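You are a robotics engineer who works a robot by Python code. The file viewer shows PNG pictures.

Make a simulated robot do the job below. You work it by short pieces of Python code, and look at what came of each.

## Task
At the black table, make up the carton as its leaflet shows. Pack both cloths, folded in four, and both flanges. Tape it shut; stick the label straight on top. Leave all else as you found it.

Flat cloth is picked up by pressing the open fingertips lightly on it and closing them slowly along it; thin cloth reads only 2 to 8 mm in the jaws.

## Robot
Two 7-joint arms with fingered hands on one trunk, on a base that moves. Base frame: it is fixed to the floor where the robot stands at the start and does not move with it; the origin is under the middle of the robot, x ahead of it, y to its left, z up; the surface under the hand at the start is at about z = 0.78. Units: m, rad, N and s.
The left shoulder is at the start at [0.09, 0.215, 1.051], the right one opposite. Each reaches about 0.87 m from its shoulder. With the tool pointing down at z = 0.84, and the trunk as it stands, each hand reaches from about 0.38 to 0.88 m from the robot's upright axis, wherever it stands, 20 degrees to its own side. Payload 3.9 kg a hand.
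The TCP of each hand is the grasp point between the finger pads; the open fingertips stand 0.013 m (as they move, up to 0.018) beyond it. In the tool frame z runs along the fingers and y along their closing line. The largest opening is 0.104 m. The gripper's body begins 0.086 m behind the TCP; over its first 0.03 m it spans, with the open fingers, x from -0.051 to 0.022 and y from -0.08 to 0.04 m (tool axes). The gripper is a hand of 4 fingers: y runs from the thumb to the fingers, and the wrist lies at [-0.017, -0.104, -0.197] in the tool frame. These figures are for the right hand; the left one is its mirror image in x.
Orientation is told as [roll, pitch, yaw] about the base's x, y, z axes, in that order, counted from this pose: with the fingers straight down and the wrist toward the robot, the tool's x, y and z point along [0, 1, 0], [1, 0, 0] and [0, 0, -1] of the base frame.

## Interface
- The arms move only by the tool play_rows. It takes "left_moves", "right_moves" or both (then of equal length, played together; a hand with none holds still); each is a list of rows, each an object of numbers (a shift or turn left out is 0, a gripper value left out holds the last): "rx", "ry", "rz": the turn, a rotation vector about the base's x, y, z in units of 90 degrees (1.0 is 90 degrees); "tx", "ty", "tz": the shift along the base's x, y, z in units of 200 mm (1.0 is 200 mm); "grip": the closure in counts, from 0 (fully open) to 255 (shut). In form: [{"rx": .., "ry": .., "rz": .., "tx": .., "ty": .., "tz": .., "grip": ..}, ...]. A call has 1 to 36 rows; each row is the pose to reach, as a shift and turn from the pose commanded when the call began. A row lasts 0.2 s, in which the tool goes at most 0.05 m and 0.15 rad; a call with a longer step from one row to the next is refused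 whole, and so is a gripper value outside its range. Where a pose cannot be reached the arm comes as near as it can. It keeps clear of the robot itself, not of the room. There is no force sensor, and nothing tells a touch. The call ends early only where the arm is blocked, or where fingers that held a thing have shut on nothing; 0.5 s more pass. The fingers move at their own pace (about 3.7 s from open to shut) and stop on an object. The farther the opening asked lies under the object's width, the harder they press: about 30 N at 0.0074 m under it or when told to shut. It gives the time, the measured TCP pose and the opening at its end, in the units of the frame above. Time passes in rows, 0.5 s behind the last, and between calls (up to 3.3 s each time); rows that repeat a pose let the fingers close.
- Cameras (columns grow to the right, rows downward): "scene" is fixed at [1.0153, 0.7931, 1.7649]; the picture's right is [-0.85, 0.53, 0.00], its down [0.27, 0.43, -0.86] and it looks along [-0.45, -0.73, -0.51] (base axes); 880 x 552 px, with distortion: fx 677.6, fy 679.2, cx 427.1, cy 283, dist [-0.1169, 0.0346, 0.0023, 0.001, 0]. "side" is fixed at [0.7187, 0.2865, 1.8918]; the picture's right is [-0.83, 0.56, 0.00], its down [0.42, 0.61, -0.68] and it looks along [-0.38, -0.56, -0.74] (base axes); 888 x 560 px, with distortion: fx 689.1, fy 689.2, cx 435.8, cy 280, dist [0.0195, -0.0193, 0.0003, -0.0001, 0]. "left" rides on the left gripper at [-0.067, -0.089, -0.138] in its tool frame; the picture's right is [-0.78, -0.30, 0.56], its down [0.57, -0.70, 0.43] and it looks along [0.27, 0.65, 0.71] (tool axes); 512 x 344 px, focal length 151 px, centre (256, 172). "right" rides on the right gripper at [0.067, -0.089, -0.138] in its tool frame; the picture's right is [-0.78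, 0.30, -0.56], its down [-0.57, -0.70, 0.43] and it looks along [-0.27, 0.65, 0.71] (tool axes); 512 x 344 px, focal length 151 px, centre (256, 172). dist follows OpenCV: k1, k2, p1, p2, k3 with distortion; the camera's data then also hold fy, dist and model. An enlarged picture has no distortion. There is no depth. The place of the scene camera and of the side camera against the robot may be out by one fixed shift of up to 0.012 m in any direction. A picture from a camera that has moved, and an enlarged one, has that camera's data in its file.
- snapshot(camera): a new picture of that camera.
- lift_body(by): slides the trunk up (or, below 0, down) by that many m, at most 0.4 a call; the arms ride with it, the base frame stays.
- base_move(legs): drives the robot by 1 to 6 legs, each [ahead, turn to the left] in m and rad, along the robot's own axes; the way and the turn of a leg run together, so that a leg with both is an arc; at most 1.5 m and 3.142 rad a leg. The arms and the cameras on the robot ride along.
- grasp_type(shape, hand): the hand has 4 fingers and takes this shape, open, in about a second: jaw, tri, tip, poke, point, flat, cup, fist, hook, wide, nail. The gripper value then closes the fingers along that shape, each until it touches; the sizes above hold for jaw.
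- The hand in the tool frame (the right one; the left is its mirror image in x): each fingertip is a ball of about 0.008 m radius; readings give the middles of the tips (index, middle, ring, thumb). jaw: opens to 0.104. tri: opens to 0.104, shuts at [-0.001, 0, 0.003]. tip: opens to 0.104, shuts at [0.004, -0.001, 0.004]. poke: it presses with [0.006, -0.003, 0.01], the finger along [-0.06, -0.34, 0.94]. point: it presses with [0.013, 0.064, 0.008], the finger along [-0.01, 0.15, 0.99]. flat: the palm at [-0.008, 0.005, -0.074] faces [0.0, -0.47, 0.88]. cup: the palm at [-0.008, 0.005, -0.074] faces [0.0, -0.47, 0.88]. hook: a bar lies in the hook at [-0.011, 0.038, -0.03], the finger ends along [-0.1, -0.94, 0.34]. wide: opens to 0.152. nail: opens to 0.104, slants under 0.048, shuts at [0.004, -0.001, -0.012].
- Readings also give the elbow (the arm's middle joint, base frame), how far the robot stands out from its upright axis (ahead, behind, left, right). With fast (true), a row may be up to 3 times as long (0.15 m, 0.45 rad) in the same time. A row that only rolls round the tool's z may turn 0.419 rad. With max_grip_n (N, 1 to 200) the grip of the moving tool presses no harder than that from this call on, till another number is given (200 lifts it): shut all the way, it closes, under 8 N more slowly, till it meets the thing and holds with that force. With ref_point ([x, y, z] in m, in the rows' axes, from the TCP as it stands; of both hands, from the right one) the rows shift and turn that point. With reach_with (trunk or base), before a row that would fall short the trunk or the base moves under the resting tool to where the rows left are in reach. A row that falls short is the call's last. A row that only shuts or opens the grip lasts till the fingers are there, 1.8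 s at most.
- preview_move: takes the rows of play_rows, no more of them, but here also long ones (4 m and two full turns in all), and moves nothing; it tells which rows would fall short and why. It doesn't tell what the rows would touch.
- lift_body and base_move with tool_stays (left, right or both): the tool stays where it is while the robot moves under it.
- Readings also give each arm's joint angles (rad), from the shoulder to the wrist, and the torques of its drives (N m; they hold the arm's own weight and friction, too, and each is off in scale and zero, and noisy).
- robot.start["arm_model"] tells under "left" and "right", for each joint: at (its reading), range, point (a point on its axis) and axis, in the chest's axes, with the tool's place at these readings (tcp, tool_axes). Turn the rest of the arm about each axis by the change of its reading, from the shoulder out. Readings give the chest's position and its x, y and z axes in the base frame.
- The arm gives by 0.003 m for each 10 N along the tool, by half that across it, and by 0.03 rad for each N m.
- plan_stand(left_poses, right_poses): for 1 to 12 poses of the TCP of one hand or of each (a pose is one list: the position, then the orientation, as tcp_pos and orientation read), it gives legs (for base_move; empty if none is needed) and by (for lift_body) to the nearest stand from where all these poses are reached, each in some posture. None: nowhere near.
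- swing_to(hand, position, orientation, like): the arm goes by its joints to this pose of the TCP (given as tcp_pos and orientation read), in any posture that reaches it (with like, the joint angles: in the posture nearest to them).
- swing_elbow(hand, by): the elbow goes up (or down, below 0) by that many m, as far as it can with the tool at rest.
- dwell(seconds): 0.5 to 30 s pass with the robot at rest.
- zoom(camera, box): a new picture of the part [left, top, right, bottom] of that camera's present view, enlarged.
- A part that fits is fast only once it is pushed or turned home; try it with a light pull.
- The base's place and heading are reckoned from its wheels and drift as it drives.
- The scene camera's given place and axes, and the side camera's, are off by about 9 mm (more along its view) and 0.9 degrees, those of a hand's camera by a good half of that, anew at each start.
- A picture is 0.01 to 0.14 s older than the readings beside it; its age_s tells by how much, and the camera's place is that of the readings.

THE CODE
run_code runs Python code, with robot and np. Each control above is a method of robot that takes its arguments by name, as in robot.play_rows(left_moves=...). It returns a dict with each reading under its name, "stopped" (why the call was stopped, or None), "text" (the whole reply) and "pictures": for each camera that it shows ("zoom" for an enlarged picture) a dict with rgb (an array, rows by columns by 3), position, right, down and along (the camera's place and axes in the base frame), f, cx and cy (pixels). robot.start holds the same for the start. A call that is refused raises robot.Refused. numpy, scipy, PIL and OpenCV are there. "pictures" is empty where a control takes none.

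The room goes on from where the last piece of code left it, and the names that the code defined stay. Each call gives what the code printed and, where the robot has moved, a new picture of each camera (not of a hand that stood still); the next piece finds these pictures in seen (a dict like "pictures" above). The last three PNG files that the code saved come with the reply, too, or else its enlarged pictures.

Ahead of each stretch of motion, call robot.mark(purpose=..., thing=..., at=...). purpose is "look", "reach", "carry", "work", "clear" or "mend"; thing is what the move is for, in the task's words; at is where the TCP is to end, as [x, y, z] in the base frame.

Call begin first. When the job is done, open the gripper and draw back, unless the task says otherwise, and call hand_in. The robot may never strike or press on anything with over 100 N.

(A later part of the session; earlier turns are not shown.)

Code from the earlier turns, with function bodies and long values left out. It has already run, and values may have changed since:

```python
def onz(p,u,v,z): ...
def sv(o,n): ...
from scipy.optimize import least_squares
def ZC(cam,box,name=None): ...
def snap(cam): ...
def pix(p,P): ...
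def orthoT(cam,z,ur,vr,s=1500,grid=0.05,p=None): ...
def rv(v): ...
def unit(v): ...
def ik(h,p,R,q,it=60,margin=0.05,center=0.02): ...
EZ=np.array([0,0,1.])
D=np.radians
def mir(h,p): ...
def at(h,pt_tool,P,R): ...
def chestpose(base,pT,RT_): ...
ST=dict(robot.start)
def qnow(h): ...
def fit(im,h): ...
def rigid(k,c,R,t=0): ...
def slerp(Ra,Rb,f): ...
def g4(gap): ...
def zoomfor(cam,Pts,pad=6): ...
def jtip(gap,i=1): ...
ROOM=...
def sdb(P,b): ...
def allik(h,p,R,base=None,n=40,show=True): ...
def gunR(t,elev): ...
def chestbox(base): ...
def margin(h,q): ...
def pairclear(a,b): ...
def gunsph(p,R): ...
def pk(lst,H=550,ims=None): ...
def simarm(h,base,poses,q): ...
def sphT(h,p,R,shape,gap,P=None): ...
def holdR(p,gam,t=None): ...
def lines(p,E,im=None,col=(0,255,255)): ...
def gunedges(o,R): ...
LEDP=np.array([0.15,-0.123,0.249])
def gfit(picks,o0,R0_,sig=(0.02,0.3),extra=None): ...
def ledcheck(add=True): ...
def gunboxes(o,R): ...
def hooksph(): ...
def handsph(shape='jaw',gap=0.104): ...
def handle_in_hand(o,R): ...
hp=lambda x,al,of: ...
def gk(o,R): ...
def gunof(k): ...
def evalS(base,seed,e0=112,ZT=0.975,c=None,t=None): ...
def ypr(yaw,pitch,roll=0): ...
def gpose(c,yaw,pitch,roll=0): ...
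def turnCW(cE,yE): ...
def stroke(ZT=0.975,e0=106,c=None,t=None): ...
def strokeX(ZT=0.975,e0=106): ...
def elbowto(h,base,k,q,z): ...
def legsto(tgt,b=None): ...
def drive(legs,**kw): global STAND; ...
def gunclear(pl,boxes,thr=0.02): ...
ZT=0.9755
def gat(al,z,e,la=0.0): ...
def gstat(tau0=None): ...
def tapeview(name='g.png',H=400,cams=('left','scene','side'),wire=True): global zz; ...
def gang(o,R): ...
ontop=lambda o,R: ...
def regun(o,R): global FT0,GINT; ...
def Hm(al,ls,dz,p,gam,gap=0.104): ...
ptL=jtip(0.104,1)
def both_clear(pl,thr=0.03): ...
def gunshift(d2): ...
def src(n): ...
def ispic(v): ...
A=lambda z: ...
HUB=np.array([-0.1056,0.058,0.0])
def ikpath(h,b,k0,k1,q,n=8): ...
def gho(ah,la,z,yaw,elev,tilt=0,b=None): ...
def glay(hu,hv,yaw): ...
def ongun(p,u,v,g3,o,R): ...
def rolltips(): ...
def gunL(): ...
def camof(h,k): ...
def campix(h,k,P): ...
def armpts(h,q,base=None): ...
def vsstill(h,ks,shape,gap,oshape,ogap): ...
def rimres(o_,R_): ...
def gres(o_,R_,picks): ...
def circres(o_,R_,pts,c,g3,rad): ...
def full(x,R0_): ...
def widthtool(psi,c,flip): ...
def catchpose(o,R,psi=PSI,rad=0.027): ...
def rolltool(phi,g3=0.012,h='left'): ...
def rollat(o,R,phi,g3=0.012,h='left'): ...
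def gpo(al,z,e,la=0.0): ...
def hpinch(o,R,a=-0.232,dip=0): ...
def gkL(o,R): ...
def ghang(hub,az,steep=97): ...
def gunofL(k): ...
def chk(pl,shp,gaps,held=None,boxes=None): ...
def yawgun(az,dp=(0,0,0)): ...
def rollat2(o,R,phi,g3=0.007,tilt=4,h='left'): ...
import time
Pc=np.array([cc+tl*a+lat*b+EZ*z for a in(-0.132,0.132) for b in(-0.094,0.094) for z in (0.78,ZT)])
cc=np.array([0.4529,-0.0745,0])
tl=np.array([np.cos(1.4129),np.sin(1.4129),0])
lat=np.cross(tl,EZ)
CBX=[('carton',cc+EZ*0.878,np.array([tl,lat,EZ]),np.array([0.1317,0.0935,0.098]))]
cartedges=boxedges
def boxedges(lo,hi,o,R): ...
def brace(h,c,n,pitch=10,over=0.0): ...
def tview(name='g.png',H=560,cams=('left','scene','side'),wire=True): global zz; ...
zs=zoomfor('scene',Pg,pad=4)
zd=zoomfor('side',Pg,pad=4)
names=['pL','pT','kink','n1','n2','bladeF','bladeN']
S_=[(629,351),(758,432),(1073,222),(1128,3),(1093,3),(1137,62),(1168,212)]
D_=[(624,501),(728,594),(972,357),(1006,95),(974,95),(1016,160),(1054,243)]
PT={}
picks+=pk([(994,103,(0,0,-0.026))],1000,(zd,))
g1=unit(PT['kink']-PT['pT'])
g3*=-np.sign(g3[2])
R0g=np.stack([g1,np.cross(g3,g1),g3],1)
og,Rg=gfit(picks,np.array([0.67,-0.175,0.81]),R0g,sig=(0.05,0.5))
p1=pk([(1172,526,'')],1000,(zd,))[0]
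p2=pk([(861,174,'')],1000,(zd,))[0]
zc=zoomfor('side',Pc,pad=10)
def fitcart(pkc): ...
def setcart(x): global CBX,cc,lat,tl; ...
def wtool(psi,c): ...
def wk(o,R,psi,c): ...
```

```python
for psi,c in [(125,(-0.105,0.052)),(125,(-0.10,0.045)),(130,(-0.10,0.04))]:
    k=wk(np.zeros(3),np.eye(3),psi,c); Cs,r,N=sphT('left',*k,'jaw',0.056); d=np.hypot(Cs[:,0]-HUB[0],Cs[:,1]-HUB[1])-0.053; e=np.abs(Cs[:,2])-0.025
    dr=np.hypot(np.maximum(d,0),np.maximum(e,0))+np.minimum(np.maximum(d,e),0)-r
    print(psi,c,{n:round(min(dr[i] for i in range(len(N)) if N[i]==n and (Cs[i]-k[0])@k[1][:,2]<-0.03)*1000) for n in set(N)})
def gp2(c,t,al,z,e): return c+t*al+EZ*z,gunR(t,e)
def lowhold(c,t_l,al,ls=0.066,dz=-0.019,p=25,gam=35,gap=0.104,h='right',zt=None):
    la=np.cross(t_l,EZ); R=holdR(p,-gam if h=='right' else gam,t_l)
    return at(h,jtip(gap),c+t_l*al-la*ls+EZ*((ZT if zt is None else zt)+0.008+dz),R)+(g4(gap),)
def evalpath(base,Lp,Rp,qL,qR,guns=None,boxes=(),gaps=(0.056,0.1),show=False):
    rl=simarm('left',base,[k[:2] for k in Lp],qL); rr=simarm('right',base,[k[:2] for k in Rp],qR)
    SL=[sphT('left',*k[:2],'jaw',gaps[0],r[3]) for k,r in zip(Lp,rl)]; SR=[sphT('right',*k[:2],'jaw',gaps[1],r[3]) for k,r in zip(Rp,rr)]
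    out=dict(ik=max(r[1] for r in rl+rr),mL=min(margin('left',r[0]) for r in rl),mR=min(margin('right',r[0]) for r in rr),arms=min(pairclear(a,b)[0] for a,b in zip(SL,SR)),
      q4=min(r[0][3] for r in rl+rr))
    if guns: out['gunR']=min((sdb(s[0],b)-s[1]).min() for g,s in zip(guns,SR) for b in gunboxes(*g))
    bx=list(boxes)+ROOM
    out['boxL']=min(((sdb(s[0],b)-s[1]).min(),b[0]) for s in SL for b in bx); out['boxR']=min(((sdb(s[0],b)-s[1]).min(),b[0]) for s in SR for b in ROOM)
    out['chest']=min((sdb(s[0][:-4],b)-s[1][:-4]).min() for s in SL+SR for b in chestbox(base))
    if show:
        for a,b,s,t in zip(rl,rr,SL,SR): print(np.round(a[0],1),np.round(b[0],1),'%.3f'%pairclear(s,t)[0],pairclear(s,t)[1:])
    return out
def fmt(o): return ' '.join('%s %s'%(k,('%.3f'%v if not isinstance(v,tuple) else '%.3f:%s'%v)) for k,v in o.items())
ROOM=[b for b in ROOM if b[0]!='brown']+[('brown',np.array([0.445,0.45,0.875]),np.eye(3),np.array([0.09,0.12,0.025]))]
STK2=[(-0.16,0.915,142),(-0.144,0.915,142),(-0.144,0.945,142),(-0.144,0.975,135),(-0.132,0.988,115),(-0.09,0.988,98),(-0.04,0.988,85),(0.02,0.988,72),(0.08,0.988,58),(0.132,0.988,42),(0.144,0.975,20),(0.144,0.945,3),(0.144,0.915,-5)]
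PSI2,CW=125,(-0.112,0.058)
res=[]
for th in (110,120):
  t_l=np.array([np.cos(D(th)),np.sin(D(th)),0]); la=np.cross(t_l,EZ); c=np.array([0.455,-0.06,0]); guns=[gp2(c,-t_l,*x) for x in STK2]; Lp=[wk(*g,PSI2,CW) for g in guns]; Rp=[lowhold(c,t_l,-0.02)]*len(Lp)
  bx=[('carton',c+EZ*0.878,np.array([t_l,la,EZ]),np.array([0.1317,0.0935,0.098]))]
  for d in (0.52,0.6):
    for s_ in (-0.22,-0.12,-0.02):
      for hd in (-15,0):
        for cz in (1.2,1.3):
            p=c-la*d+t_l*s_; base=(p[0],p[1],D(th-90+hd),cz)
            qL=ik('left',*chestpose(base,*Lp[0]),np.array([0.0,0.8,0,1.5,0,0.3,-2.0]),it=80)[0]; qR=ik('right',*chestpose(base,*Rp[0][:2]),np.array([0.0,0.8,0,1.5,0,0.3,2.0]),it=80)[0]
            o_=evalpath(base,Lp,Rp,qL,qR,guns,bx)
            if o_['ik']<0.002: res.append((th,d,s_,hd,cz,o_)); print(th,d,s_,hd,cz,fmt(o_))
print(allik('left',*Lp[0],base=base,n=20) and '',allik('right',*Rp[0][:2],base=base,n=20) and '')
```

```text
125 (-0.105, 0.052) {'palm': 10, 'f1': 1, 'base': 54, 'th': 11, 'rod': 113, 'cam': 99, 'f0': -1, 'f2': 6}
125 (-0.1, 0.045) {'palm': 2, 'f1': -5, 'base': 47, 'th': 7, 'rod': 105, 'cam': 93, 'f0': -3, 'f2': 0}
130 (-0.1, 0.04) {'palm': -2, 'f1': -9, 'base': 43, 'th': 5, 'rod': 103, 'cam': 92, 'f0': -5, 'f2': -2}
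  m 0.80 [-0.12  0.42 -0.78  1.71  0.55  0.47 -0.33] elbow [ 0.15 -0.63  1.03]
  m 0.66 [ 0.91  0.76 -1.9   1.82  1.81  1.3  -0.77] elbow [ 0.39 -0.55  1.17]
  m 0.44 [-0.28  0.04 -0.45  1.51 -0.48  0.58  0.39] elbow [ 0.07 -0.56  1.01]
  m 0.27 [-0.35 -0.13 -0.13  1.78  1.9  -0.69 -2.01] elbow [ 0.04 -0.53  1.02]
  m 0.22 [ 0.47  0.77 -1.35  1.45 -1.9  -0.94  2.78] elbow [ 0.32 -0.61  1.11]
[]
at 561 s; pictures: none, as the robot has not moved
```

```python
th=118; t_l=np.array([np.cos(D(th)),np.sin(D(th)),0]); la=np.cross(t_l,EZ); c=np.array([0.455,-0.06,0]); guns=[gp2(c,-t_l,*x) for x in STK2]; Lp=[wk(*g,PSI2,CW) for g in guns]; Rp=[lowhold(c,t_l,-0.02)]*len(Lp)
bx=[('carton',c+EZ*0.878,np.array([t_l,la,EZ]),np.array([0.1317,0.0935,0.098]))]
for k in Lp[::3]:
    w=k[0]+k[1]@mir('left',np.array([-0.017,-0.104,-0.197])); print(np.round([(w-c)@t_l,(w-c)@la,w[2]],2),end=' ')
p=c-la*0.55-t_l*0.15; base=(p[0],p[1],D(th-90),1.15); print()
for i in (0,6,12): print(i); s_=allik('left',*Lp[i],base=base,n=16)
print('R'); s_=allik('right',*Rp[0][:2],base=base,n=16)
```

```text
[ 0.47 -0.1   0.86] [ 0.46 -0.1   0.96] [ 0.25 -0.1   1.22] [-0.14 -0.11  1.3 ] [-0.37 -0.11  1.12] 
0
  m 0.45 [ 0.7   1.26 -1.63  0.97  0.88  1.56  2.42] elbow [-0.    0.06  1.08]
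  m 0.33 [ 0.69  1.21 -1.24  0.65 -2.54 -1.58 -0.35] elbow [0.01 0.06 1.08]
  m 0.16 [ 0.5   0.4   1.07  1.02  1.61 -1.84  0.3 ] elbow [ 0.08 -0.04  0.94]
  m 0.14 [ 0.29  0.82 -0.19  0.69 -0.31  1.51  2.86] elbow [-0.01  0.01  0.97]
6
  m 0.42 [ 0.16  1.59  0.09  2.09  1.97 -0.76  0.8 ] elbow [-0.1   0.05  1.16]
  m 0.41 [ 1.03  1.91 -0.9   2.11  2.37 -0.55  0.56] elbow [-0.1   0.04  1.25]
  m 0.40 [ 0.35  0.92  0.25  1.74 -1.59  1.34 -2.6 ] elbow [-0.01  0.03  1.  ]
  m 0.39 [ 0.4   0.65  0.32  2.12  1.29 -1.58  0.85] elbow [ 0.04 -0.    0.96]
  m 0.15 [-0.19  2.42 -0.2   2.02  0.72  0.55  2.31] elbow [-0.05 -0.02  1.36]
  m 0.08 [ 2.09 -0.16  2.03  1.82 -0.89 -1.93 -0.71] elbow [ 0.29 -0.23  1.27]
12
  m 0.27 [ 1.87  0.03 -1.58  0.95 -2.03  1.74 -2.14] elbow [ 0.3  -0.21  1.22]
  m 0.22 [ 1.84  0.07 -1.68  1.34  1.19 -1.78  1.36] elbow [ 0.3  -0.19  1.21]
R
  m 0.66 [ 0.14  0.45 -1.    1.86 -1.72 -0.5   2.04] elbow [ 0.31 -0.68  0.88]
  m 0.62 [ 1.08  0.63 -1.88  1.89 -1.08 -1.32  2.22] elbow [ 0.49 -0.58  1.05]
  m 0.34 [-0.42 -0.06 -0.86  2.05  0.09 -0.01 -0.42] elbow [ 0.1  -0.62  0.88]
  m 0.31 [ 1.19  0.63 -1.76  2.21  2.28  1.4  -1.21] elbow [ 0.5  -0.57  1.08]
  m 0.20 [-0.51 -0.2  -0.74  1.85 -1.01  0.25  0.6 ] elbow [ 0.07 -0.59  0.89]
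at 561 s; pictures: none, as the robot has not moved
```

```python
import itertools
def handgun(psi,c,gap=0.056):
    k=wk(np.zeros(3),np.eye(3),psi,c); Cs,r,N=sphT('left',*k,'jaw',gap); d=np.hypot(Cs[:,0]-HUB[0],Cs[:,1]-HUB[1])-0.053; e=np.abs(Cs[:,2])-0.025
    dr=np.hypot(np.maximum(d,0),np.maximum(e,0))+np.minimum(np.maximum(d,e),0)-r; m=(Cs-k[0])@k[1][:,2]<-0.03
    gb=gunboxes(np.zeros(3),np.eye(3)); dh=sdb(Cs,gb[0])-r; dp=sdb(Cs,gb[2])-r
    print(psi,c,'roll %.0f handle %.0f plate %.0f'%(dr[m].min()*1000,dh[m].min()*1000,dp[m].min()*1000))
for psi in (135,145,155,165): handgun(psi,(-0.115,0.058))
STK3=[(-0.155,0.915,136),(-0.144,0.945,136),(-0.144,0.975,130),(-0.132,0.988,112),(-0.09,0.988,96),(-0.04,0.988,83),(0.02,0.988,70),(0.08,0.988,56),(0.132,0.988,42),(0.144,0.975,22),(0.144,0.945,7),(0.144,0.915,2)]
c0=np.zeros(3); t0=np.array([0,1.,0]); guns0=[gp2(c0,-t0,*x) for x in STK3]
t1=time.time(); RES=[]
for psi in (125,140,155):
    Lp=[wk(*g,psi,(-0.115,0.058)) for g in guns0]
    for d,s_,hd,cz in itertools.product((0.5,0.58),(-0.28,-0.18,-0.08),(0,),(1.1,1.2,1.3)):
        base=(-d,s_,D(hd),cz)
        for q0 in ([0.7,1.26,-1.63,0.97,0.88,1.56,2.42],[0.69,1.21,-1.24,0.65,-2.54,-1.58,-0.35]):
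            q=ik('left',*chestpose(base,*Lp[0]),np.array(q0),it=60)[0]
            rs=simarm('left',base,Lp,q); e=max(r[1] for r in rs); m=min(margin('left',r[0]) for r in rs); jump=max(np.abs(a[0]-b[0]).max() for a,b in zip(rs[:-1],rs[1:]))
            if e<0.002: RES.append((round(m,2),psi,d,s_,hd,cz,round(jump,2),np.round(rs[0][0],1),np.round(rs[-1][0],1)))
print(time.time()-t1)
for r in sorted(RES,key=lambda r:-r[0])[:30]: print(r)
```

```text
135 (-0.115, 0.058) roll 8 handle 43 plate 11
145 (-0.115, 0.058) roll 9 handle 37 plate 10
155 (-0.115, 0.058) roll 9 handle 31 plate 8
165 (-0.115, 0.058) roll 9 handle 19 plate 6
6.450739622116089
(np.float64(0.06), 125, 0.5, -0.08, 0, 1.3, np.float64(0.58), array([ 0.5,  1.1, -1.6,  1. ,  0.8,  1.5,  2.1]), array([ 1.6, -0.2, -1.8,  1.1,  1.1, -1.7,  1.5]))
at 561 s; pictures: none, as the robot has not moved
```

```python
def densek(ks,n=3):
    out=[ks[0]]
    for a,b in zip(ks[:-1],ks[1:]): out+=[(a[0]+(b[0]-a[0])*f,slerp(a[1],b[1],f)) for f in np.linspace(0,1,n+1)[1:]]
    return out
for psi,base in [(125,(-0.5,-0.08,0,1.3)),(140,(-0.5,-0.12,0,1.25)),(140,(-0.56,-0.12,0,1.15))]:
    Lp=[wk(*g,psi,(-0.115,0.058)) for g in guns0]
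    q=ik('left',*chestpose(base,*Lp[0]),np.array([0.7,1.26,-1.63,0.97,0.88,1.56,2.42]),it=60)[0]
    rs=simarm('left',base,densek(Lp),q)
    print(psi,base)
    for r in rs[::3]: print(np.round(r[0],2),'%.3f %.2f'%(r[1],r[2]),'el',np.round(r[3][3],2),'wr',np.round(r[3][6],2))
```

```text
125 (-0.5, -0.08, 0, 1.3)
[ 0.53  1.09 -1.63  0.99  0.83  1.49  2.11] 0.000 0.00 el [-0.31  0.38  1.17] wr [-0.07  0.42  0.91]
[ 0.52  1.22 -1.55  1.19  0.79  1.39  2.09] 0.000 0.00 el [-0.32  0.4   1.2 ] wr [-0.07  0.41  0.94]
[ 0.53  1.42 -1.49  1.44  0.74  1.23  2.05] 0.000 0.00 el [-0.34  0.42  1.25] wr [-0.07  0.41  1.  ]
[ 0.59  1.71 -1.42  1.81  0.66  0.86  1.97] 0.000 0.00 el [-0.37  0.43  1.33] wr [-0.07  0.38  1.09]
[ 0.66  1.84 -1.32  2.14  0.62  0.41  1.9 ] 0.000 0.00 el [-0.39  0.42  1.37] wr [-0.07  0.3   1.16]
[ 0.85  1.8  -1.32  2.36  0.63 -0.06  1.87] 0.000 0.00 el [-0.37  0.42  1.36] wr [-0.07  0.21  1.2 ]
[ 1.02  1.51 -1.28  2.45  0.66 -0.64  1.85] 0.000 0.00 el [-0.3   0.41  1.33] wr [-0.07  0.1   1.23]
[ 1.23  1.06 -1.32  2.35  0.71 -1.17  1.85] 0.000 0.00 el [-0.19  0.33  1.3 ] wr [-0.07 -0.03  1.25]
[ 1.45  0.64 -1.4   2.08  0.83 -1.47  1.85] 0.000 0.00 el [-0.13  0.21  1.31] wr [-0.07 -0.14  1.26]
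[ 1.65  0.25 -1.55  1.7   1.   -1.63  1.75] 0.000 0.00 el [-0.12  0.09  1.33] wr [-0.07 -0.25  1.22]
[ 1.71 -0.07 -1.72  1.32  1.12 -1.65  1.63] 0.000 0.00 el [-0.15  0.    1.31] wr [-0.07 -0.31  1.16]
[ 1.67 -0.23 -1.82  1.1   1.15 -1.62  1.56] 0.000 0.00 el [-0.18 -0.03  1.29] wr [-0.07 -0.33  1.11]
140 (-0.5, -0.12, 0, 1.25)
[ 0.62  1.4  -1.64  1.23  0.71  1.31  2.06] 0.000 0.00 el [-0.33  0.37  1.2 ] wr [-0.07  0.43  0.95]
[ 0.61  1.5  -1.58  1.38  0.69  1.24  2.07] 0.000 0.00 el [-0.34  0.38  1.23] wr [-0.07  0.42  0.98]
[ 0.64  1.67 -1.52  1.55  0.62  1.11  2.09] 0.000 0.00 el [-0.36  0.39  1.27] wr [-0.07  0.42  1.04]
[ 0.72  1.92 -1.43  1.85  0.42  0.77  2.15] 0.000 0.00 el [-0.4   0.38  1.33] wr [-0.07  0.37  1.13]
[ 0.72  2.02 -1.24  2.09  0.05  0.41  2.45] 0.000 0.00 el [-0.42  0.37  1.36] wr [-0.07  0.28  1.19]
[-0.18  2.22 -0.16  2.17 -0.22  0.2   2.9 ] 0.000 0.00 el [-0.39  0.34  1.42] wr [-0.07  0.18  1.23]
[-0.34  2.52  0.1   2.26 -0.1   0.    2.95] 0.016 0.11 el [-0.35  0.28  1.47] wr [-0.08  0.09  1.24]
[-0.46  2.52  0.26  2.28 -0.19 -0.09  2.95] 0.065 0.38 el [-0.33  0.28  1.46] wr [-0.09  0.06  1.23]
[-0.54  2.52  0.37  2.26 -0.3  -0.08  2.95] 0.123 0.63 el [-0.32  0.27  1.46] wr [-0.09  0.04  1.23]
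[-0.62  2.52  0.48  2.11 -0.56  0.12  2.95] 0.186 0.89 el [-0.31  0.27  1.45] wr [-0.07  0.04  1.24]
[-0.85  2.52  0.74  1.92 -0.81  0.35  2.95] 0.229 1.07 el [-0.29  0.28  1.43] wr [-0.04  0.04  1.24]
[-1.02  2.52  0.87  1.86 -0.97  0.38  2.95] 0.249 1.12 el [-0.27  0.28  1.4 ] wr [-0.03  0.04  1.21]
140 (-0.56, -0.12, 0, 1.15)
[ 0.82  1.5  -1.63  1.29  0.66  1.22  2.26] 0.000 0.00 el [-0.38  0.38  1.14] wr [-0.07  0.43  0.95]
[ 0.83  1.58 -1.58  1.39  0.64  1.15  2.29] 0.000 0.00 el [-0.39  0.38  1.16] wr [-0.07  0.42  0.98]
[ 0.89  1.7  -1.54  1.5   0.53  1.05  2.37] 0.000 0.00 el [-0.41  0.38  1.19] wr [-0.07  0.42  1.04]
[ 1.04  1.86 -1.47  1.66  0.15  0.81  2.58] 0.000 0.00 el [-0.44  0.38  1.23] wr [-0.07  0.37  1.13]
[ 2.28  1.86 -2.52  1.79 -0.35  0.62  2.95] 0.001 0.00 el [-0.44  0.37  1.26] wr [-0.07  0.28  1.19]
[ 2.31  1.65 -2.52  1.82 -0.36  0.49  2.95] 0.026 0.14 el [-0.4   0.35  1.3 ] wr [-0.05  0.2   1.2 ]
[ 2.35  1.35 -2.52  1.81 -0.27  0.38  2.95] 0.046 0.28 el [-0.34  0.3   1.35] wr [-0.02  0.11  1.21]
[ 2.41  0.99 -2.52  1.73 -0.14  0.31  2.95] 0.054 0.43 el [-0.3   0.21  1.39] wr [-0.01 -0.    1.22]
[ 2.48  0.68 -2.52  1.6  -0.07  0.37  2.95] 0.047 0.58 el [-0.29  0.12  1.4 ] wr [-0.01 -0.1   1.24]
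[ 2.08 -0.09 -2.52  0.08 -0.6   1.55  2.95] 0.101 0.58 el [-0.23 -0.06  1.24] wr [ 0.04 -0.26  1.28]
[ 2.05 -0.25 -2.52  0.08 -0.83  1.57  2.95] 0.090 0.60 el [-0.25 -0.09  1.21] wr [ 0.01 -0.32  1.21]
[ 2.   -0.31 -2.52  0.08 -0.91  1.55  2.95] 0.090 0.62 el [-0.25 -0.1   1.19] wr [ 0.   -0.33  1.17]
at 561 s; pictures: none, as the robot has not moved
```

```python
def hp2(o,R,a=-0.235,dip=0,g3=0.0,side=-1):
    """right jaw across the handle's thickness, coming from the plate's side (side -1), thumb on the roll's side"""
    z=np.array([np.sin(D(dip)),0,-side*np.cos(D(dip))]); y=np.array([0,-1.0,0]); return (o+R@[a,0.0268,g3],R@np.stack([np.cross(y,z),y,z],1))
for a in (-0.225,-0.24,-0.255):
    k=hp2(og,Rg,a); S_=sphT('right',*k,'jaw',0.048); print(a,np.round(k[0],3),'wall',round((sdb(S_[0],ROOM[1])-S_[1]).min()*1000),'table',round((sdb(S_[0],ROOM[0])-S_[1]).min()*1000),'lab',round((sdb(S_[0],ROOM[6])-S_[1]).min()*1000),[(b[0],round((sdb(S_[0],b)-S_[1]).min()*1000)) for b in gunboxes(og,Rg)])
    for psi in (115,125,135,145):
        print('   ',psi,pairclear(sphT('left',*wk(og,Rg,psi,(-0.115,0.058)),'jaw',0.085),sphT('right',*k,'jaw',0.022)),end='')
    print()
kp=hp2(og,Rg,-0.235)
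for base in [(0.06,-0.05,D(15),1.2),(0.06,0.1,D(0),1.2),(0.04,-0.15,D(25),1.2),(0.05,0.2,D(-10),1.2)]:
    print(base); allik('right',*kp,base=base,n=12)
```

```text
-0.225 [ 0.823 -0.013  0.802] wall 8 table 7 lab 70 [('handle', 13), ('roll', 28), ('plate', 16)]
    115 (np.float64(0.0300076832922554), 'cam', 'base')    125 (np.float64(0.013030690217420413), 'cam', 'cam')    135 (np.float64(0.0025967122194418164), 'cam', 'cam')    145 (np.float64(0.004316697545097479), 'cam', 'cam')
-0.24 [ 0.835 -0.003  0.801] wall -4 table 6 lab 66 [('handle', 13), ('roll', 42), ('plate', 28)]
    115 (np.float64(0.026960621948903203), 'cam', 'base')    125 (np.float64(0.012826028911565507), 'cam', 'base')    135 (np.float64(0.0032346153481966067), 'cam', 'base')    145 (np.float64(-0.0001927823739664731), 'cam', 'th')
-0.255 [0.846 0.007 0.8  ] wall -15 table 5 lab 56 [('handle', 13), ('roll', 57), ('plate', 41)]
    115 (np.float64(0.026307459136133478), 'cam', 'base')    125 (np.float64(0.008841718891544836), 'cam', 'base')    135 (np.float64(-0.004480991416462347), 'cam', 'base')    145 (np.float64(-0.011651866688055262), 'cam', 'palm')
(0.06, -0.05, np.float64(0.2617993877991494), 1.2)
(0.06, 0.1, np.float64(0.0), 1.2)
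(0.04, -0.15, np.float64(0.4363323129985824), 1.2)
(0.05, 0.2, np.float64(-0.17453292519943295), 1.2)
at 561 s; pictures: none, as the robot has not moved
```

```python
def wkR(o,R,psi,c=(-0.115,0.058)):
    p_,R_=widthtool(psi,c,-1); p_[2]=-0.001; return (o+R@p_,R@R_)
for a in (-0.2,-0.21,-0.22):
  for tilt in (0,10):
    k=hp2(og,Rg,a); k=rigid(k,k[0],rv(-Rg[:,0]*D(tilt)*np.sign(np.cross(-Rg[:,0],EZ)@Rg[:,1]))); S_=sphT('left',*k,'jaw',0.044); print(a,tilt,np.round(k[0],3),'wall',round((sdb(S_[0],ROOM[1])-S_[1]).min()*1000),'table',round((sdb(S_[0],ROOM[0])-S_[1]).min()*1000),[(b[0],round((sdb(S_[0],b)-S_[1]).min()*1000)) for b in gunboxes(og,Rg)],end=' | ')
    for psi in (115,125,135,145):
        pc=pairclear(sphT('right',*wkR(og,Rg,psi),'jaw',0.08),sphT('left',*k,'jaw',0.022)); print(psi,round(pc[0]*1000),pc[1:],end=' ')
    print()
print(LEDP)
sv(orthoT('side',0.2,(-0.45,0.45),(-0.5,0.5),s=900),'a.png')
p=snap('scene'); sv(fit(A(ZC('scene',[480,400,800,552])),700),'b.png')
```

```text
-0.2 0 [ 0.804 -0.029  0.803] wall 9 table 8 [('handle', 11), ('roll', 25), ('plate', 13)] | 115 35 ('f0', 'th') 125 24 ('f0', 'th') 135 14 ('f0', 'th') 145 5 ('f0', 'th') 
-0.2 10 [ 0.804 -0.029  0.803] wall 15 table 10 [('handle', 11), ('roll', 24), ('plate', 10)] | 115 31 ('f0', 'th') 125 20 ('f0', 'th') 135 8 ('f0', 'th') 145 -2 ('f0', 'th') 
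-0.21 0 [ 0.812 -0.023  0.803] wall 2 table 8 [('handle', 11), ('roll', 35), ('plate', 21)] | 115 44 ('f0', 'th') 125 33 ('f0', 'th') 135 23 ('f0', 'th') 145 13 ('f0', 'th') 
-0.21 10 [ 0.812 -0.023  0.803] wall 7 table 10 [('handle', 11), ('roll', 34), ('plate', 18)] | 115 40 ('f0', 'th') 125 29 ('f0', 'th') 135 16 ('f0', 'th') 145 6 ('f0', 'th') 
-0.22 0 [ 0.819 -0.016  0.802] wall -6 table 7 [('handle', 11), ('roll', 45), ('plate', 30)] | 115 53 ('f0', 'th') 125 42 ('f0', 'th') 135 31 ('f0', 'th') 145 21 ('f0', 'th') 
-0.22 10 [ 0.819 -0.016  0.802] wall 0 table 9 [('handle', 11), ('roll', 44), ('plate', 28)] | 115 47 ('f1', 'cam') 125 37 ('f0', 'th') 135 25 ('f0', 'th') 145 15 ('f0', 'th') 
[ 0.1475 -0.1208  0.2516]
at 565 s; pictures: a.png, b.png
```

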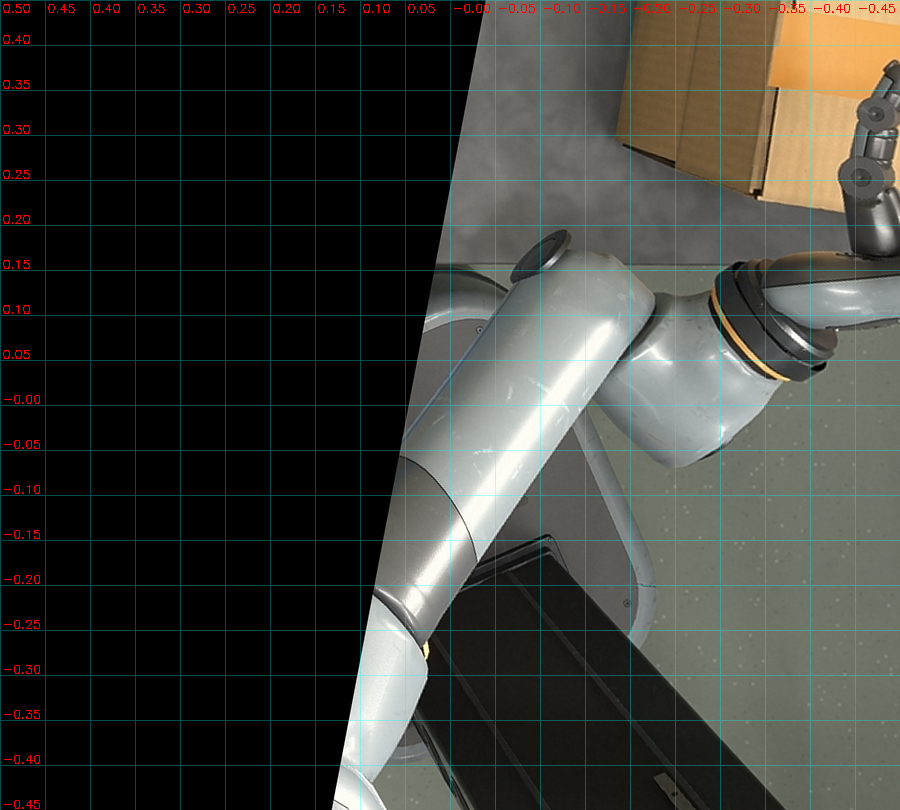

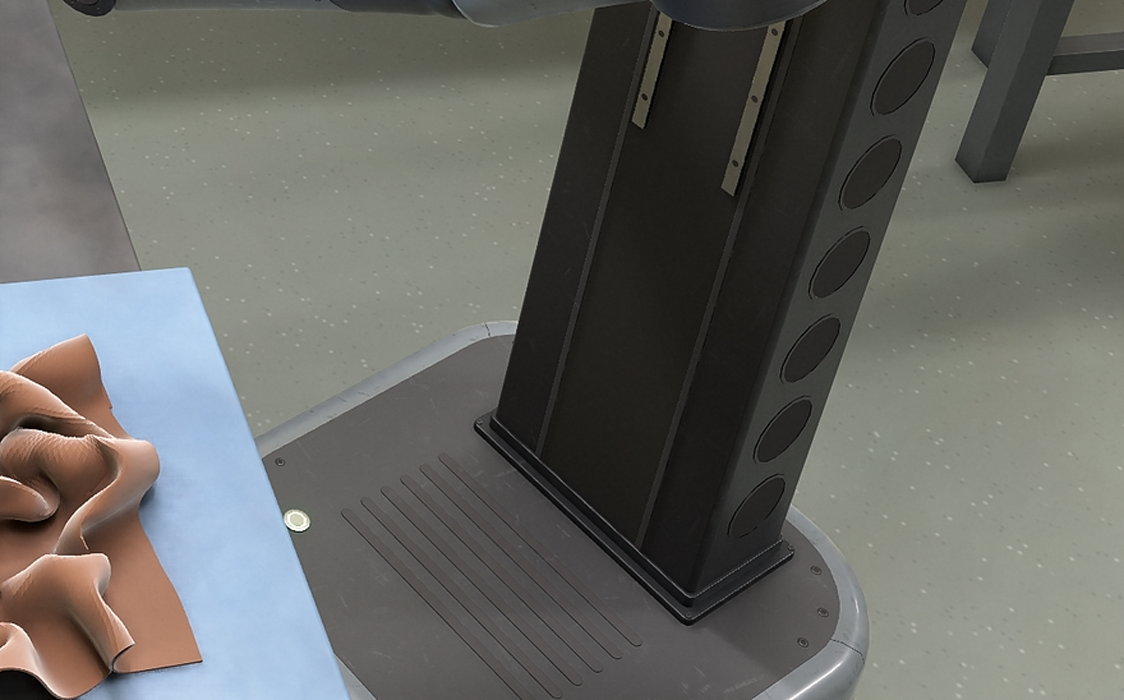

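```python
AP=-0.206
kp=hp2(og,Rg,AP); 
def gunfrom(k,a=AP):
    p_,R_=hp2(np.zeros(3),np.eye(3),a); R=k[1]@R_.T; return k[0]-R@p_,R
def azv(a): return np.array([np.cos(D(a)),np.sin(D(a)),0])
for base in [(0.05,0.05,D(-12),1.17)]:
    print('pick'); allik('left',*kp,base=base,n=20)
    for az,e in [(200,30),(215,30)]:
        g=(np.array([0.655,0.19,0.792]),gunR(azv(az),e))
        print(az,e,'L'); allik('left',*hp2(*g,AP),base=base,n=20); print('R'); allik('right',*wkR(*g,130),base=base,n=20)
    g=(np.array([0.66,-0.17,0.80]),gunR(azv(-10),90)); print('hang',g[1][:,2]); allik('left',*hp2(*g,AP),base=base,n=20)
print(qnow('left'),qnow('right'))
```

```text
pick
  m 0.33 [ 1.28  0.22 -1.07  0.36  1.55 -0.85 -0.41] elbow [0.45 0.16 1.1 ]
200 30 L
  m 0.54 [-0.28  0.62  0.14  1.98 -1.5   1.44 -0.69] elbow [0.15 0.43 0.94]
  m 0.35 [ 0.15  1.76 -0.91  2.16 -0.24  0.6  -1.45] elbow [0.25 0.53 1.2 ]
  m 0.29 [ 1.25  1.81 -2.1   2.22 -0.02  0.57 -1.69] elbow [0.28 0.51 1.24]
  m 0.11 [-0.92  2.46  0.29  2.01 -2.5  -0.74  1.35] elbow [0.34 0.42 1.32]
R
  m 0.64 [ 1.65  0.24 -1.53  1.25  2.2  -0.82 -1.13] elbow [ 0.38 -0.19  1.2 ]
  m 0.60 [ 1.51  0.2  -1.57  0.92 -0.82  0.94  1.65] elbow [ 0.38 -0.19  1.15]
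  m 0.33 [ 1.06 -0.08 -0.6   0.86 -1.95  1.4   1.73] elbow [ 0.34 -0.15  1.04]
  m 0.28 [ 0.98 -0.12 -0.66  1.24  1.09 -1.48 -1.07] elbow [ 0.33 -0.14  1.02]
  m 0.26 [ 1.97  0.12 -2.31  1.14  0.36  0.73  1.13] elbow [ 0.37 -0.14  1.26]
  m 0.17 [ 2.14 -0.07 -2.3   0.96 -2.69 -0.84 -1.81] elbow [ 0.35 -0.07  1.28]
215 30 L
  m 0.41 [-0.3   0.8  -0.04  2.1  -1.56  0.97 -0.41] elbow [0.16 0.47 0.97]
  m 0.18 [ 0.27  1.69 -1.04  2.33 -0.05  0.17 -1.51] elbow [0.26 0.53 1.19]
  m 0.10 [-0.99  2.46  0.4   2.08 -2.1  -0.5   1.14] elbow [0.34 0.42 1.32]
  m 0.10 [ 1.9   1.56 -2.47  2.21 -2.5  -0.3   1.33] elbow [0.34 0.47 1.29]
  m 0.05 [-0.3   0.09  0.05  2.46  1.03 -1.58  2.92] elbow [0.11 0.29 0.89]
  m 0.05 [ 1.16  1.76 -1.63  2.46  2.52 -0.1   2.52] elbow [0.3  0.51 1.24]
R
  m 0.52 [ 1.39  0.12 -1.13  1.06  1.86 -1.27 -1.37] elbow [ 0.38 -0.18  1.13]
  m 0.51 [ 1.69  0.11 -1.99  0.78 -0.21  1.08  1.17] elbow [ 0.38 -0.16  1.19]
  m 0.45 [ 1.37  0.05 -1.22  0.63 -1.14  1.31  1.38] elbow [ 0.37 -0.16  1.12]
  m 0.15 [ 2.05 -0.16 -2.42  0.7  -2.64 -1.14 -2.  ] elbow [ 0.35 -0.06  1.25]
hang [0.1736 0.9848 0.    ]
[ 1.312  0.41  -1.71   1.391 -1.531 -1.065  2.124] [-0.763  1.012  0.026  1.696  0.199  0.625  2.093]
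at 565 s; pictures: none, as the robot has not moved
```

```python
def raisegun(o,R,ang,piv=(0.012,0,0.027)):
    """turn the lying gun up about its nose; level g2 on the way"""
    c=o+R@np.array(piv); ax=unit(np.cross(EZ,R[:,0])); Rr=rv(ax*D(ang)); R2=Rr@R
    f=min(1,ang/50); R2=rv(R2[:,0]*(-f*np.arcsin(R2[2,1])*np.sign(R2[2,2]) ))@R2 if ang<80 else R2
    return c-R2@np.array(piv),R2
def lowz(o,R):
    a=np.linspace(0,2*np.pi,24); P=[np.c_[c[0]+r*np.cos(a),c[1]+r*np.sin(a),np.full(24,z)] for c,r,zs_ in (((0,0),0.012,(-0.025,0.026)),((-0.1057,0.058),0.052,(-0.024,0.025))) for z in zs_]
    P=np.vstack(P+[[[-0.012,0.027,0.026],[-0.012,0.027,-0.026],[0.004,0.004,-0.03],[-0.075,0.073,-0.03],[-0.179,0.07,-0.03],[-0.179,0.016,-0.03],[-0.1056,0.058,0.03]]+[[-0.29,y,z] for y in (0.017,0.037) for z in (-0.015,0.015)]])
    return (P@R.T+o)[:,2].min()
def tiltgun(nose,az3,ang,dz=0.0):
    """gun with g3's heading az3 (when upright), tail raised by ang from lying plate up; lowest point dz above the table"""
    d=azv(az3); g1=-(d*np.cos(D(ang))+EZ*np.sin(D(ang))); g3=d*np.sin(D(ang))-EZ*np.cos(D(ang)); R=np.stack([g1,np.cross(g3,g1),g3],1)
    o=np.array([nose[0],nose[1],0.0]); o[2]=0.78+dz-lowz(o,R); return o,R
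print(np.round(tiltgun(og,40.5,0)[1],2),np.round(Rg,2))
GW=[(og,Rg),tiltgun((0.668,-0.181),40,8),tiltgun((0.664,-0.184),38,25),tiltgun((0.66,-0.187),25,48),tiltgun((0.655,-0.19),5,70),tiltgun((0.66,-0.17),-15,88,0.02),tiltgun((0.69,-0.05),-40,90,0.05),tiltgun((0.68,0.08),-58,90,0.04),(np.array([0.66,0.17,0.795]),gunR(azv(207),82)),(np.array([0.655,0.18,0.791]),gunR(azv(207),55)),(np.array([0.655,0.18,0.791]),gunR(azv(207),32))]
Lp=[hp2(*g,AP) for g in GW]
for base in [(0.07,0.0,D(-12),1.17),(0.07,-0.02,D(-12),1.25),(0.06,0.03,D(-20),1.22)]:
    q=ik('left',*chestpose(base,*Lp[0]),np.array([1.28,0.22,-1.07,0.5,1.55,-0.85,-0.41]),it=60)[0]
    dk=densek(Lp,4); rs=simarm('left',base,dk,q); print(base)
    for k,r in list(zip(dk,rs))[::4]:
        S_=sphT('left',*k,'jaw',0.022,r[3]); d=min(((sdb(S_[0],b)-S_[1]).min(),b[0],S_[2][(sdb(S_[0],b)-S_[1]).argmin()]) for b in ROOM[1:]+CBX)
        print(np.round(r[0],2),'%.3f'%r[1],'el',np.round(r[3][3],2),'wr',np.round(r[3][6],2),round(d[0]*1000),d[1:])
```

```text
[[-0.76 -0.65  0.  ]
 [-0.65  0.76  0.  ]
 [-0.    0.   -1.  ]] [[-0.76 -0.64 -0.1 ]
 [-0.65  0.76  0.02]
 [ 0.06  0.08 -0.99]]
(0.07, 0.0, np.float64(-0.20943951023931956), 1.17)
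[ 1.1   0.59 -1.12  0.98  1.42 -0.83 -0.13] 0.000 el [0.47 0.23 1.09] wr [0.79 0.04 0.96] 8 ('wall', 'f2')
[ 1.07  0.73 -1.19  1.3   1.06 -0.75  0.18] 0.000 el [0.47 0.27 1.09] wr [0.76 0.02 0.99] 20 ('wall', 'f2')
[ 1.12  0.77 -1.24  1.52  0.68 -0.92  0.39] 0.000 el [0.47 0.28 1.11] wr [ 0.71 -0.02  1.04] 46 ('wall', 'f2')
[ 1.19  0.73 -1.33  1.66  0.34 -1.01  0.35] 0.000 el [0.48 0.26 1.12] wr [ 0.65 -0.08  1.07] 36 ('carton', 'cam')
[ 1.14  0.76 -1.41  1.8  -0.14 -0.88  0.3 ] 0.000 el [0.47 0.27 1.11] wr [ 0.58 -0.1   1.06] -12 ('carton', 'cam')
[ 0.9   0.94 -1.27  1.88 -0.83 -0.49  0.49] 0.000 el [0.43 0.34 1.08] wr [ 0.55 -0.04  1.04] -30 ('carton', 'arm')
[ 0.34  0.7  -0.29  1.63 -0.97  0.79  0.24] 0.000 el [0.34 0.35 0.97] wr [0.64 0.12 1.06] 13 ('brown', 'arm')
[ 0.38  0.85 -0.21  1.29 -0.7   1.41  0.03] 0.000 el [0.35 0.38 1.  ] wr [0.68 0.26 1.05] -6 ('disp', 'arm')
[ 0.23  0.99 -0.18  1.28 -0.64  1.6  -0.2 ] 0.000 el [0.32 0.42 1.02] wr [0.65 0.34 1.03] -31 ('disp', 'cam')
[-0.2   1.09  0.    1.79 -0.85  1.29 -0.5 ] 0.000 el [0.22 0.46 1.03] wr [0.54 0.29 1.03] 1 ('disp', 'cam')
[-0.48  1.04  0.05  2.06 -1.15  1.02 -0.74] 0.000 el [0.16 0.46 1.04] wr [0.46 0.25 0.99] 26 ('brown', 'arm')
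(0.07, -0.02, np.float64(-0.20943951023931956), 1.25)
[ 1.05  0.41 -1.09  0.64  1.51 -0.75 -0.4 ] 0.000 el [0.46 0.17 1.14] wr [0.79 0.04 0.96] 8 ('wall', 'f2')
[ 0.97  0.65 -1.21  1.14  1.04 -0.62  0.09] 0.000 el [0.46 0.24 1.14] wr [0.76 0.02 0.99] 20 ('wall', 'f2')
[ 0.96  0.71 -1.23  1.41  0.54 -0.8   0.39] 0.000 el [0.46 0.26 1.14] wr [ 0.71 -0.02  1.04] 46 ('wall', 'f2')
[ 1.    0.69 -1.31  1.57  0.14 -0.91  0.38] 0.000 el [0.46 0.25 1.15] wr [ 0.65 -0.08  1.07] 36 ('carton', 'cam')
[ 0.93  0.72 -1.38  1.68 -0.38 -0.78  0.37] 0.000 el [0.45 0.26 1.13] wr [ 0.58 -0.1   1.06] -12 ('carton', 'cam')
[ 0.7   0.88 -1.19  1.73 -1.27 -0.4   0.78] 0.000 el [0.41 0.32 1.11] wr [ 0.55 -0.04  1.04] -26 ('carton', 'cam')
[ 1.3   1.27 -1.72  1.57 -2.4  -0.79  2.35] 0.000 el [0.43 0.36 1.28] wr [0.64 0.12 1.06] 83 ('carton', 'palm')
[ 1.37  1.24 -1.96  1.17 -2.59 -1.45  2.55] 0.000 el [0.43 0.35 1.28] wr [0.68 0.26 1.05] 33 ('disp', 'cam')
[ 1.35  1.3  -2.1   1.13 -2.67 -1.61  2.34] 0.000 el [0.42 0.37 1.28] wr [0.65 0.34 1.03] -31 ('disp', 'cam')
[ 1.68  1.53 -2.42  1.73 -2.81 -1.07  1.83] 0.000 el [0.37 0.4  1.34] wr [0.54 0.29 1.03] 1 ('disp', 'cam')
[ 1.58  1.59 -2.41  2.   -2.77 -0.61  1.32] 0.000 el [0.36 0.41 1.33] wr [0.46 0.25 0.99] 27 ('carton', 'f2')
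(0.06, 0.03, np.float64(-0.3490658503988659), 1.22)
[ 1.    0.65 -1.12  0.93  1.42 -0.74 -0.12] 0.000 el [0.48 0.23 1.12] wr [0.79 0.04 0.96] 8 ('wall', 'f2')
[ 0.96  0.79 -1.19  1.27  0.98 -0.66  0.26] 0.000 el [0.48 0.27 1.12] wr [0.76 0.02 0.99] 20 ('wall', 'f2')
[ 0.98  0.83 -1.22  1.49  0.57 -0.87  0.48] 0.000 el [0.48 0.28 1.13] wr [ 0.71 -0.02  1.04] 46 ('wall', 'f2')
[ 1.06  0.79 -1.31  1.62  0.22 -1.    0.43] 0.000 el [0.49 0.26 1.14] wr [ 0.65 -0.08  1.07] 36 ('carton', 'cam')
[ 1.01  0.8  -1.4   1.73 -0.27 -0.89  0.39] 0.000 el [0.48 0.27 1.13] wr [ 0.58 -0.1   1.06] -12 ('carton', 'cam')
[ 0.83  0.99 -1.3   1.81 -0.99 -0.57  0.66] 0.000 el [0.46 0.33 1.12] wr [ 0.55 -0.04  1.04] -26 ('carton', 'cam')
[ 1.23  1.43 -1.59  1.68 -2.38 -0.67  2.34] 0.000 el [0.44 0.39 1.26] wr [0.64 0.12 1.06] 83 ('carton', 'palm')
[ 1.34  1.47 -1.86  1.36 -2.63 -1.32  2.58] 0.000 el [0.43 0.4  1.27] wr [0.68 0.26 1.05] 33 ('disp', 'cam')
[ 1.34  1.55 -1.99  1.36 -2.73 -1.48  2.39] 0.000 el [0.41 0.42 1.28] wr [0.65 0.34 1.03] -31 ('disp', 'cam')
[ 1.8   1.7  -2.52  1.85 -2.81 -1.    1.86] 0.010 el [0.38 0.43 1.32] wr [0.55 0.29 1.02] 1 ('disp', 'cam')
[ 1.72  1.78 -2.52  2.15 -2.81 -0.5   1.38] 0.004 el [0.36 0.45 1.31] wr [0.46 0.25 0.99] 27 ('carton', 'f2')
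at 565 s; pictures: none, as the robot has not moved
```

```python
def gunway(nose,az1,az2,e2):
    n=np.array([nose[0],nose[1],0.0])
    return [(og,Rg),tiltgun((0.668,-0.181),40,8),tiltgun((0.664,-0.184),38,25),tiltgun((0.66,-0.187),28,48),tiltgun((0.66,-0.187),15,68,0.005),tiltgun((0.675,-0.175),0,84,0.06),tiltgun((0.69,-0.10),-20,90,0.085),tiltgun((0.69,0.0),-38,90,0.07),(n+EZ*0.82,gunR(azv(az1),90)),(n+EZ*0.793,gunR(azv(az1-2),80)),(n+EZ*0.791,gunR(azv((az1+az2)/2),58)),(n+EZ*0.791,gunR(azv(az2),e2))]
def rowinfo(h,base,Kp,q,gap,bxs,n=4,show=True):
    dk=densek(Kp,n); rs=simarm(h,base,dk,q); worst=(1,)
    for i,(k,r) in enumerate(zip(dk,rs)):
        S_=sphT(h,*k,'jaw',gap,r[3]); d=min(((sdb(S_[0],b)-S_[1]).min(),b[0],S_[2][(sdb(S_[0],b)-S_[1]).argmin()]) for b in bxs)
        if i>=n: worst=min(worst,d+(i,))
        if show and i%n==0: print(np.round(r[0],2),'%.3f'%r[1],'el',np.round(r[3][3],2),'wr',np.round(r[3][6],2),round(d[0]*1000),d[1:])
    return rs,worst
for nose,az1,az2,e2 in [((0.68,0.11),215,186,35),((0.66,0.12),215,188,35)]:
  GW=gunway(nose,az1,az2,e2); Lp=[hp2(*g,AP) for g in GW]
  print('gun',[round(min((sdb(gunsph(*g)[0],b)-gunsph(*g)[1]).min() for b in ROOM[1:]+CBX)*1000) for g in GW])
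  for base in [(0.07,-0.01,D(-12),1.22)]:
    q=ik('left',*chestpose(base,*Lp[0]),np.array([1.28,0.22,-1.07,0.5,1.55,-0.85,-0.41]),it=60)[0]
    rs,w=rowinfo('left',base,Lp,q,0.022,ROOM[1:]+CBX); print(w)
    kR=wkR(*GW[-1],130); sols=allik('right',*kR,base=base,n=16)
    for m,q,P in sols[:3]:
        SR=sphT('right',*kR,'jaw',0.08,armpts('right',q,base)); print(pairclear(sphT('left',*Lp[-1],'jaw',0.022,rs[-1][3]),SR),round(min((sdb(SR[0],b)-SR[1]).min() for b in ROOM[1:]+CBX)*1000))
```

```text
gun [-5, -3, 13, 49, 90, 92, 105, 78, 17, 6, 32, 11]
[ 1.06  0.49 -1.11  0.81  1.46 -0.77 -0.27] 0.000 el [0.47 0.2  1.12] wr [0.79 0.04 0.96] 8 ('wall', 'f2')
[ 1.01  0.68 -1.21  1.21  1.04 -0.67  0.13] 0.000 el [0.46 0.25 1.12] wr [0.76 0.02 0.99] 20 ('wall', 'f2')
[ 1.02  0.73 -1.24  1.46  0.59 -0.85  0.39] 0.000 el [0.46 0.27 1.13] wr [ 0.71 -0.02  1.04] 46 ('wall', 'f2')
[ 1.07  0.7  -1.33  1.62  0.2  -1.01  0.41] 0.000 el [0.47 0.25 1.14] wr [ 0.65 -0.08  1.07] 33 ('carton', 'cam')
[ 1.06  0.69 -1.42  1.73 -0.19 -1.03  0.37] 0.000 el [0.47 0.25 1.13] wr [ 0.58 -0.11  1.07] -6 ('carton', 'cam')
[ 1.03  0.85 -1.41  1.88 -0.52 -0.85  0.36] 0.000 el [0.46 0.3  1.14] wr [ 0.55 -0.08  1.09] 12 ('carton', 'cam')
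[ 0.77  1.19 -0.98  1.85 -1.79 -0.16  1.53] 0.000 el [0.4  0.39 1.16] wr [0.58 0.04 1.1 ] 36 ('carton', 'cam')
[ 1.35  1.46 -1.68  1.69 -2.47 -0.77  2.46] 0.000 el [0.39 0.4  1.28] wr [0.63 0.17 1.08] 98 ('carton', 'f0')
[ 1.37  1.35 -1.92  1.24 -2.62 -1.41  2.58] 0.000 el [0.41 0.38 1.26] wr [0.67 0.29 1.04] 0 ('disp', 'cam')
[ 1.47  1.36 -2.06  1.39 -2.65 -1.29  2.36] 0.000 el [0.41 0.38 1.28] wr [0.65 0.27 1.03] 15 ('disp', 'cam')
[ 1.72  1.38 -2.31  1.67 -2.81 -1.11  2.  ] 0.000 el [0.4  0.38 1.32] wr [0.59 0.24 1.03] 24 ('carton', 'f1')
[ 1.76  1.29 -2.52  1.77 -2.81 -0.97  1.41] 0.012 el [0.42 0.36 1.32] wr [0.54 0.24 0.99] 29 ('carton', 'f2')
(np.float64(-0.005650935451879158), 'carton', 'cam', 16)
  m 0.55 [ 1.52  0.15 -1.76  0.86 -0.65  0.79  1.79] elbow [ 0.4  -0.24  1.2 ]
  m 0.36 [ 1.   -0.05 -0.83  1.18  1.15 -1.27 -0.83] elbow [ 0.35 -0.22  1.07]
  m 0.28 [ 1.   -0.12 -0.55  0.79 -2.08  1.3   1.9 ] elbow [ 0.35 -0.2   1.08]
  m 0.24 [ 1.86  0.06 -2.33  1.06  0.34  0.63  1.34] elbow [ 0.4  -0.2   1.28]
  m 0.14 [ 2.07 -0.18 -2.43  0.85 -2.57 -0.77 -1.63] elbow [ 0.37 -0.12  1.3 ]
(np.float64(0.023972148604412234), 'th', 'f0') 43
(np.float64(0.023972148604412234), 'th', 'f0') 42
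(np.float64(0.023972148604412234), 'th', 'f0') 40
gun [-5, -3, 13, 49, 90, 92, 105, 78, 24, 18, 30, 11]
[ 1.06  0.49 -1.11  0.81  1.46 -0.77 -0.27] 0.000 el [0.47 0.2  1.12] wr [0.79 0.04 0.96] 8 ('wall', 'f2')
[ 1.01  0.68 -1.21  1.21  1.04 -0.67  0.13] 0.000 el [0.46 0.25 1.12] wr [0.76 0.02 0.99] 20 ('wall', 'f2')
[ 1.02  0.73 -1.24  1.46  0.59 -0.85  0.39] 0.000 el [0.46 0.27 1.13] wr [ 0.71 -0.02  1.04] 46 ('wall', 'f2')
[ 1.07  0.7  -1.33  1.62  0.2  -1.01  0.41] 0.000 el [0.47 0.25 1.14] wr [ 0.65 -0.08  1.07] 33 ('carton', 'cam')
[ 1.06  0.69 -1.42  1.73 -0.19 -1.03  0.37] 0.000 el [0.47 0.25 1.13] wr [ 0.58 -0.11  1.07] -6 ('carton', 'cam')
[ 1.03  0.85 -1.41  1.88 -0.52 -0.85  0.36] 0.000 el [0.46 0.3  1.14] wr [ 0.55 -0.08  1.09] 12 ('carton', 'cam')
[ 0.77  1.19 -0.98  1.85 -1.79 -0.16  1.53] 0.000 el [0.4  0.39 1.16] wr [0.58 0.04 1.1 ] 36 ('carton', 'cam')
[ 1.35  1.46 -1.68  1.69 -2.47 -0.77  2.46] 0.000 el [0.39 0.4  1.28] wr [0.63 0.17 1.08] 98 ('carton', 'f0')
[ 1.36  1.42 -1.91  1.33 -2.64 -1.4   2.56] 0.000 el [0.4  0.4  1.27] wr [0.65 0.3  1.04] -10 ('disp', 'cam')
[ 1.46  1.43 -2.05  1.47 -2.68 -1.28  2.35] 0.000 el [0.4  0.4  1.28] wr [0.63 0.28 1.03] 5 ('disp', 'cam')
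[ 1.76  1.44 -2.37  1.75 -2.81 -1.08  1.97] 0.000 el [0.39 0.39 1.32] wr [0.57 0.25 1.03] 26 ('carton', 'f1')
[ 1.74  1.35 -2.52  1.84 -2.81 -0.92  1.38] 0.017 el [0.41 0.38 1.32] wr [0.52 0.25 0.98] 29 ('carton', 'f2')
(np.float64(-0.010293069639394177), 'disp', 'cam', 32)
  m 0.61 [ 1.57  0.2  -1.57  1.27  2.04 -0.72 -0.83] elbow [ 0.4  -0.25  1.22]
  m 0.57 [ 1.48  0.17 -1.67  0.92 -0.79  0.8   1.85] elbow [ 0.4  -0.25  1.19]
  m 0.32 [ 0.93 -0.09 -0.79  1.25  1.06 -1.34 -0.84] elbow [ 0.34 -0.21  1.06]
  m 0.15 [ 2.12 -0.18 -2.41  0.93 -2.53 -0.75 -1.68] elbow [ 0.37 -0.11  1.31]
(np.float64(0.023972148604412137), 'th', 'f0') 31
(np.float64(0.023972148604412137), 'th', 'f0') 31
(np.float64(0.023972148604412137), 'th', 'f0') 26
at 565 s; pictures: none, as the robot has not moved
```

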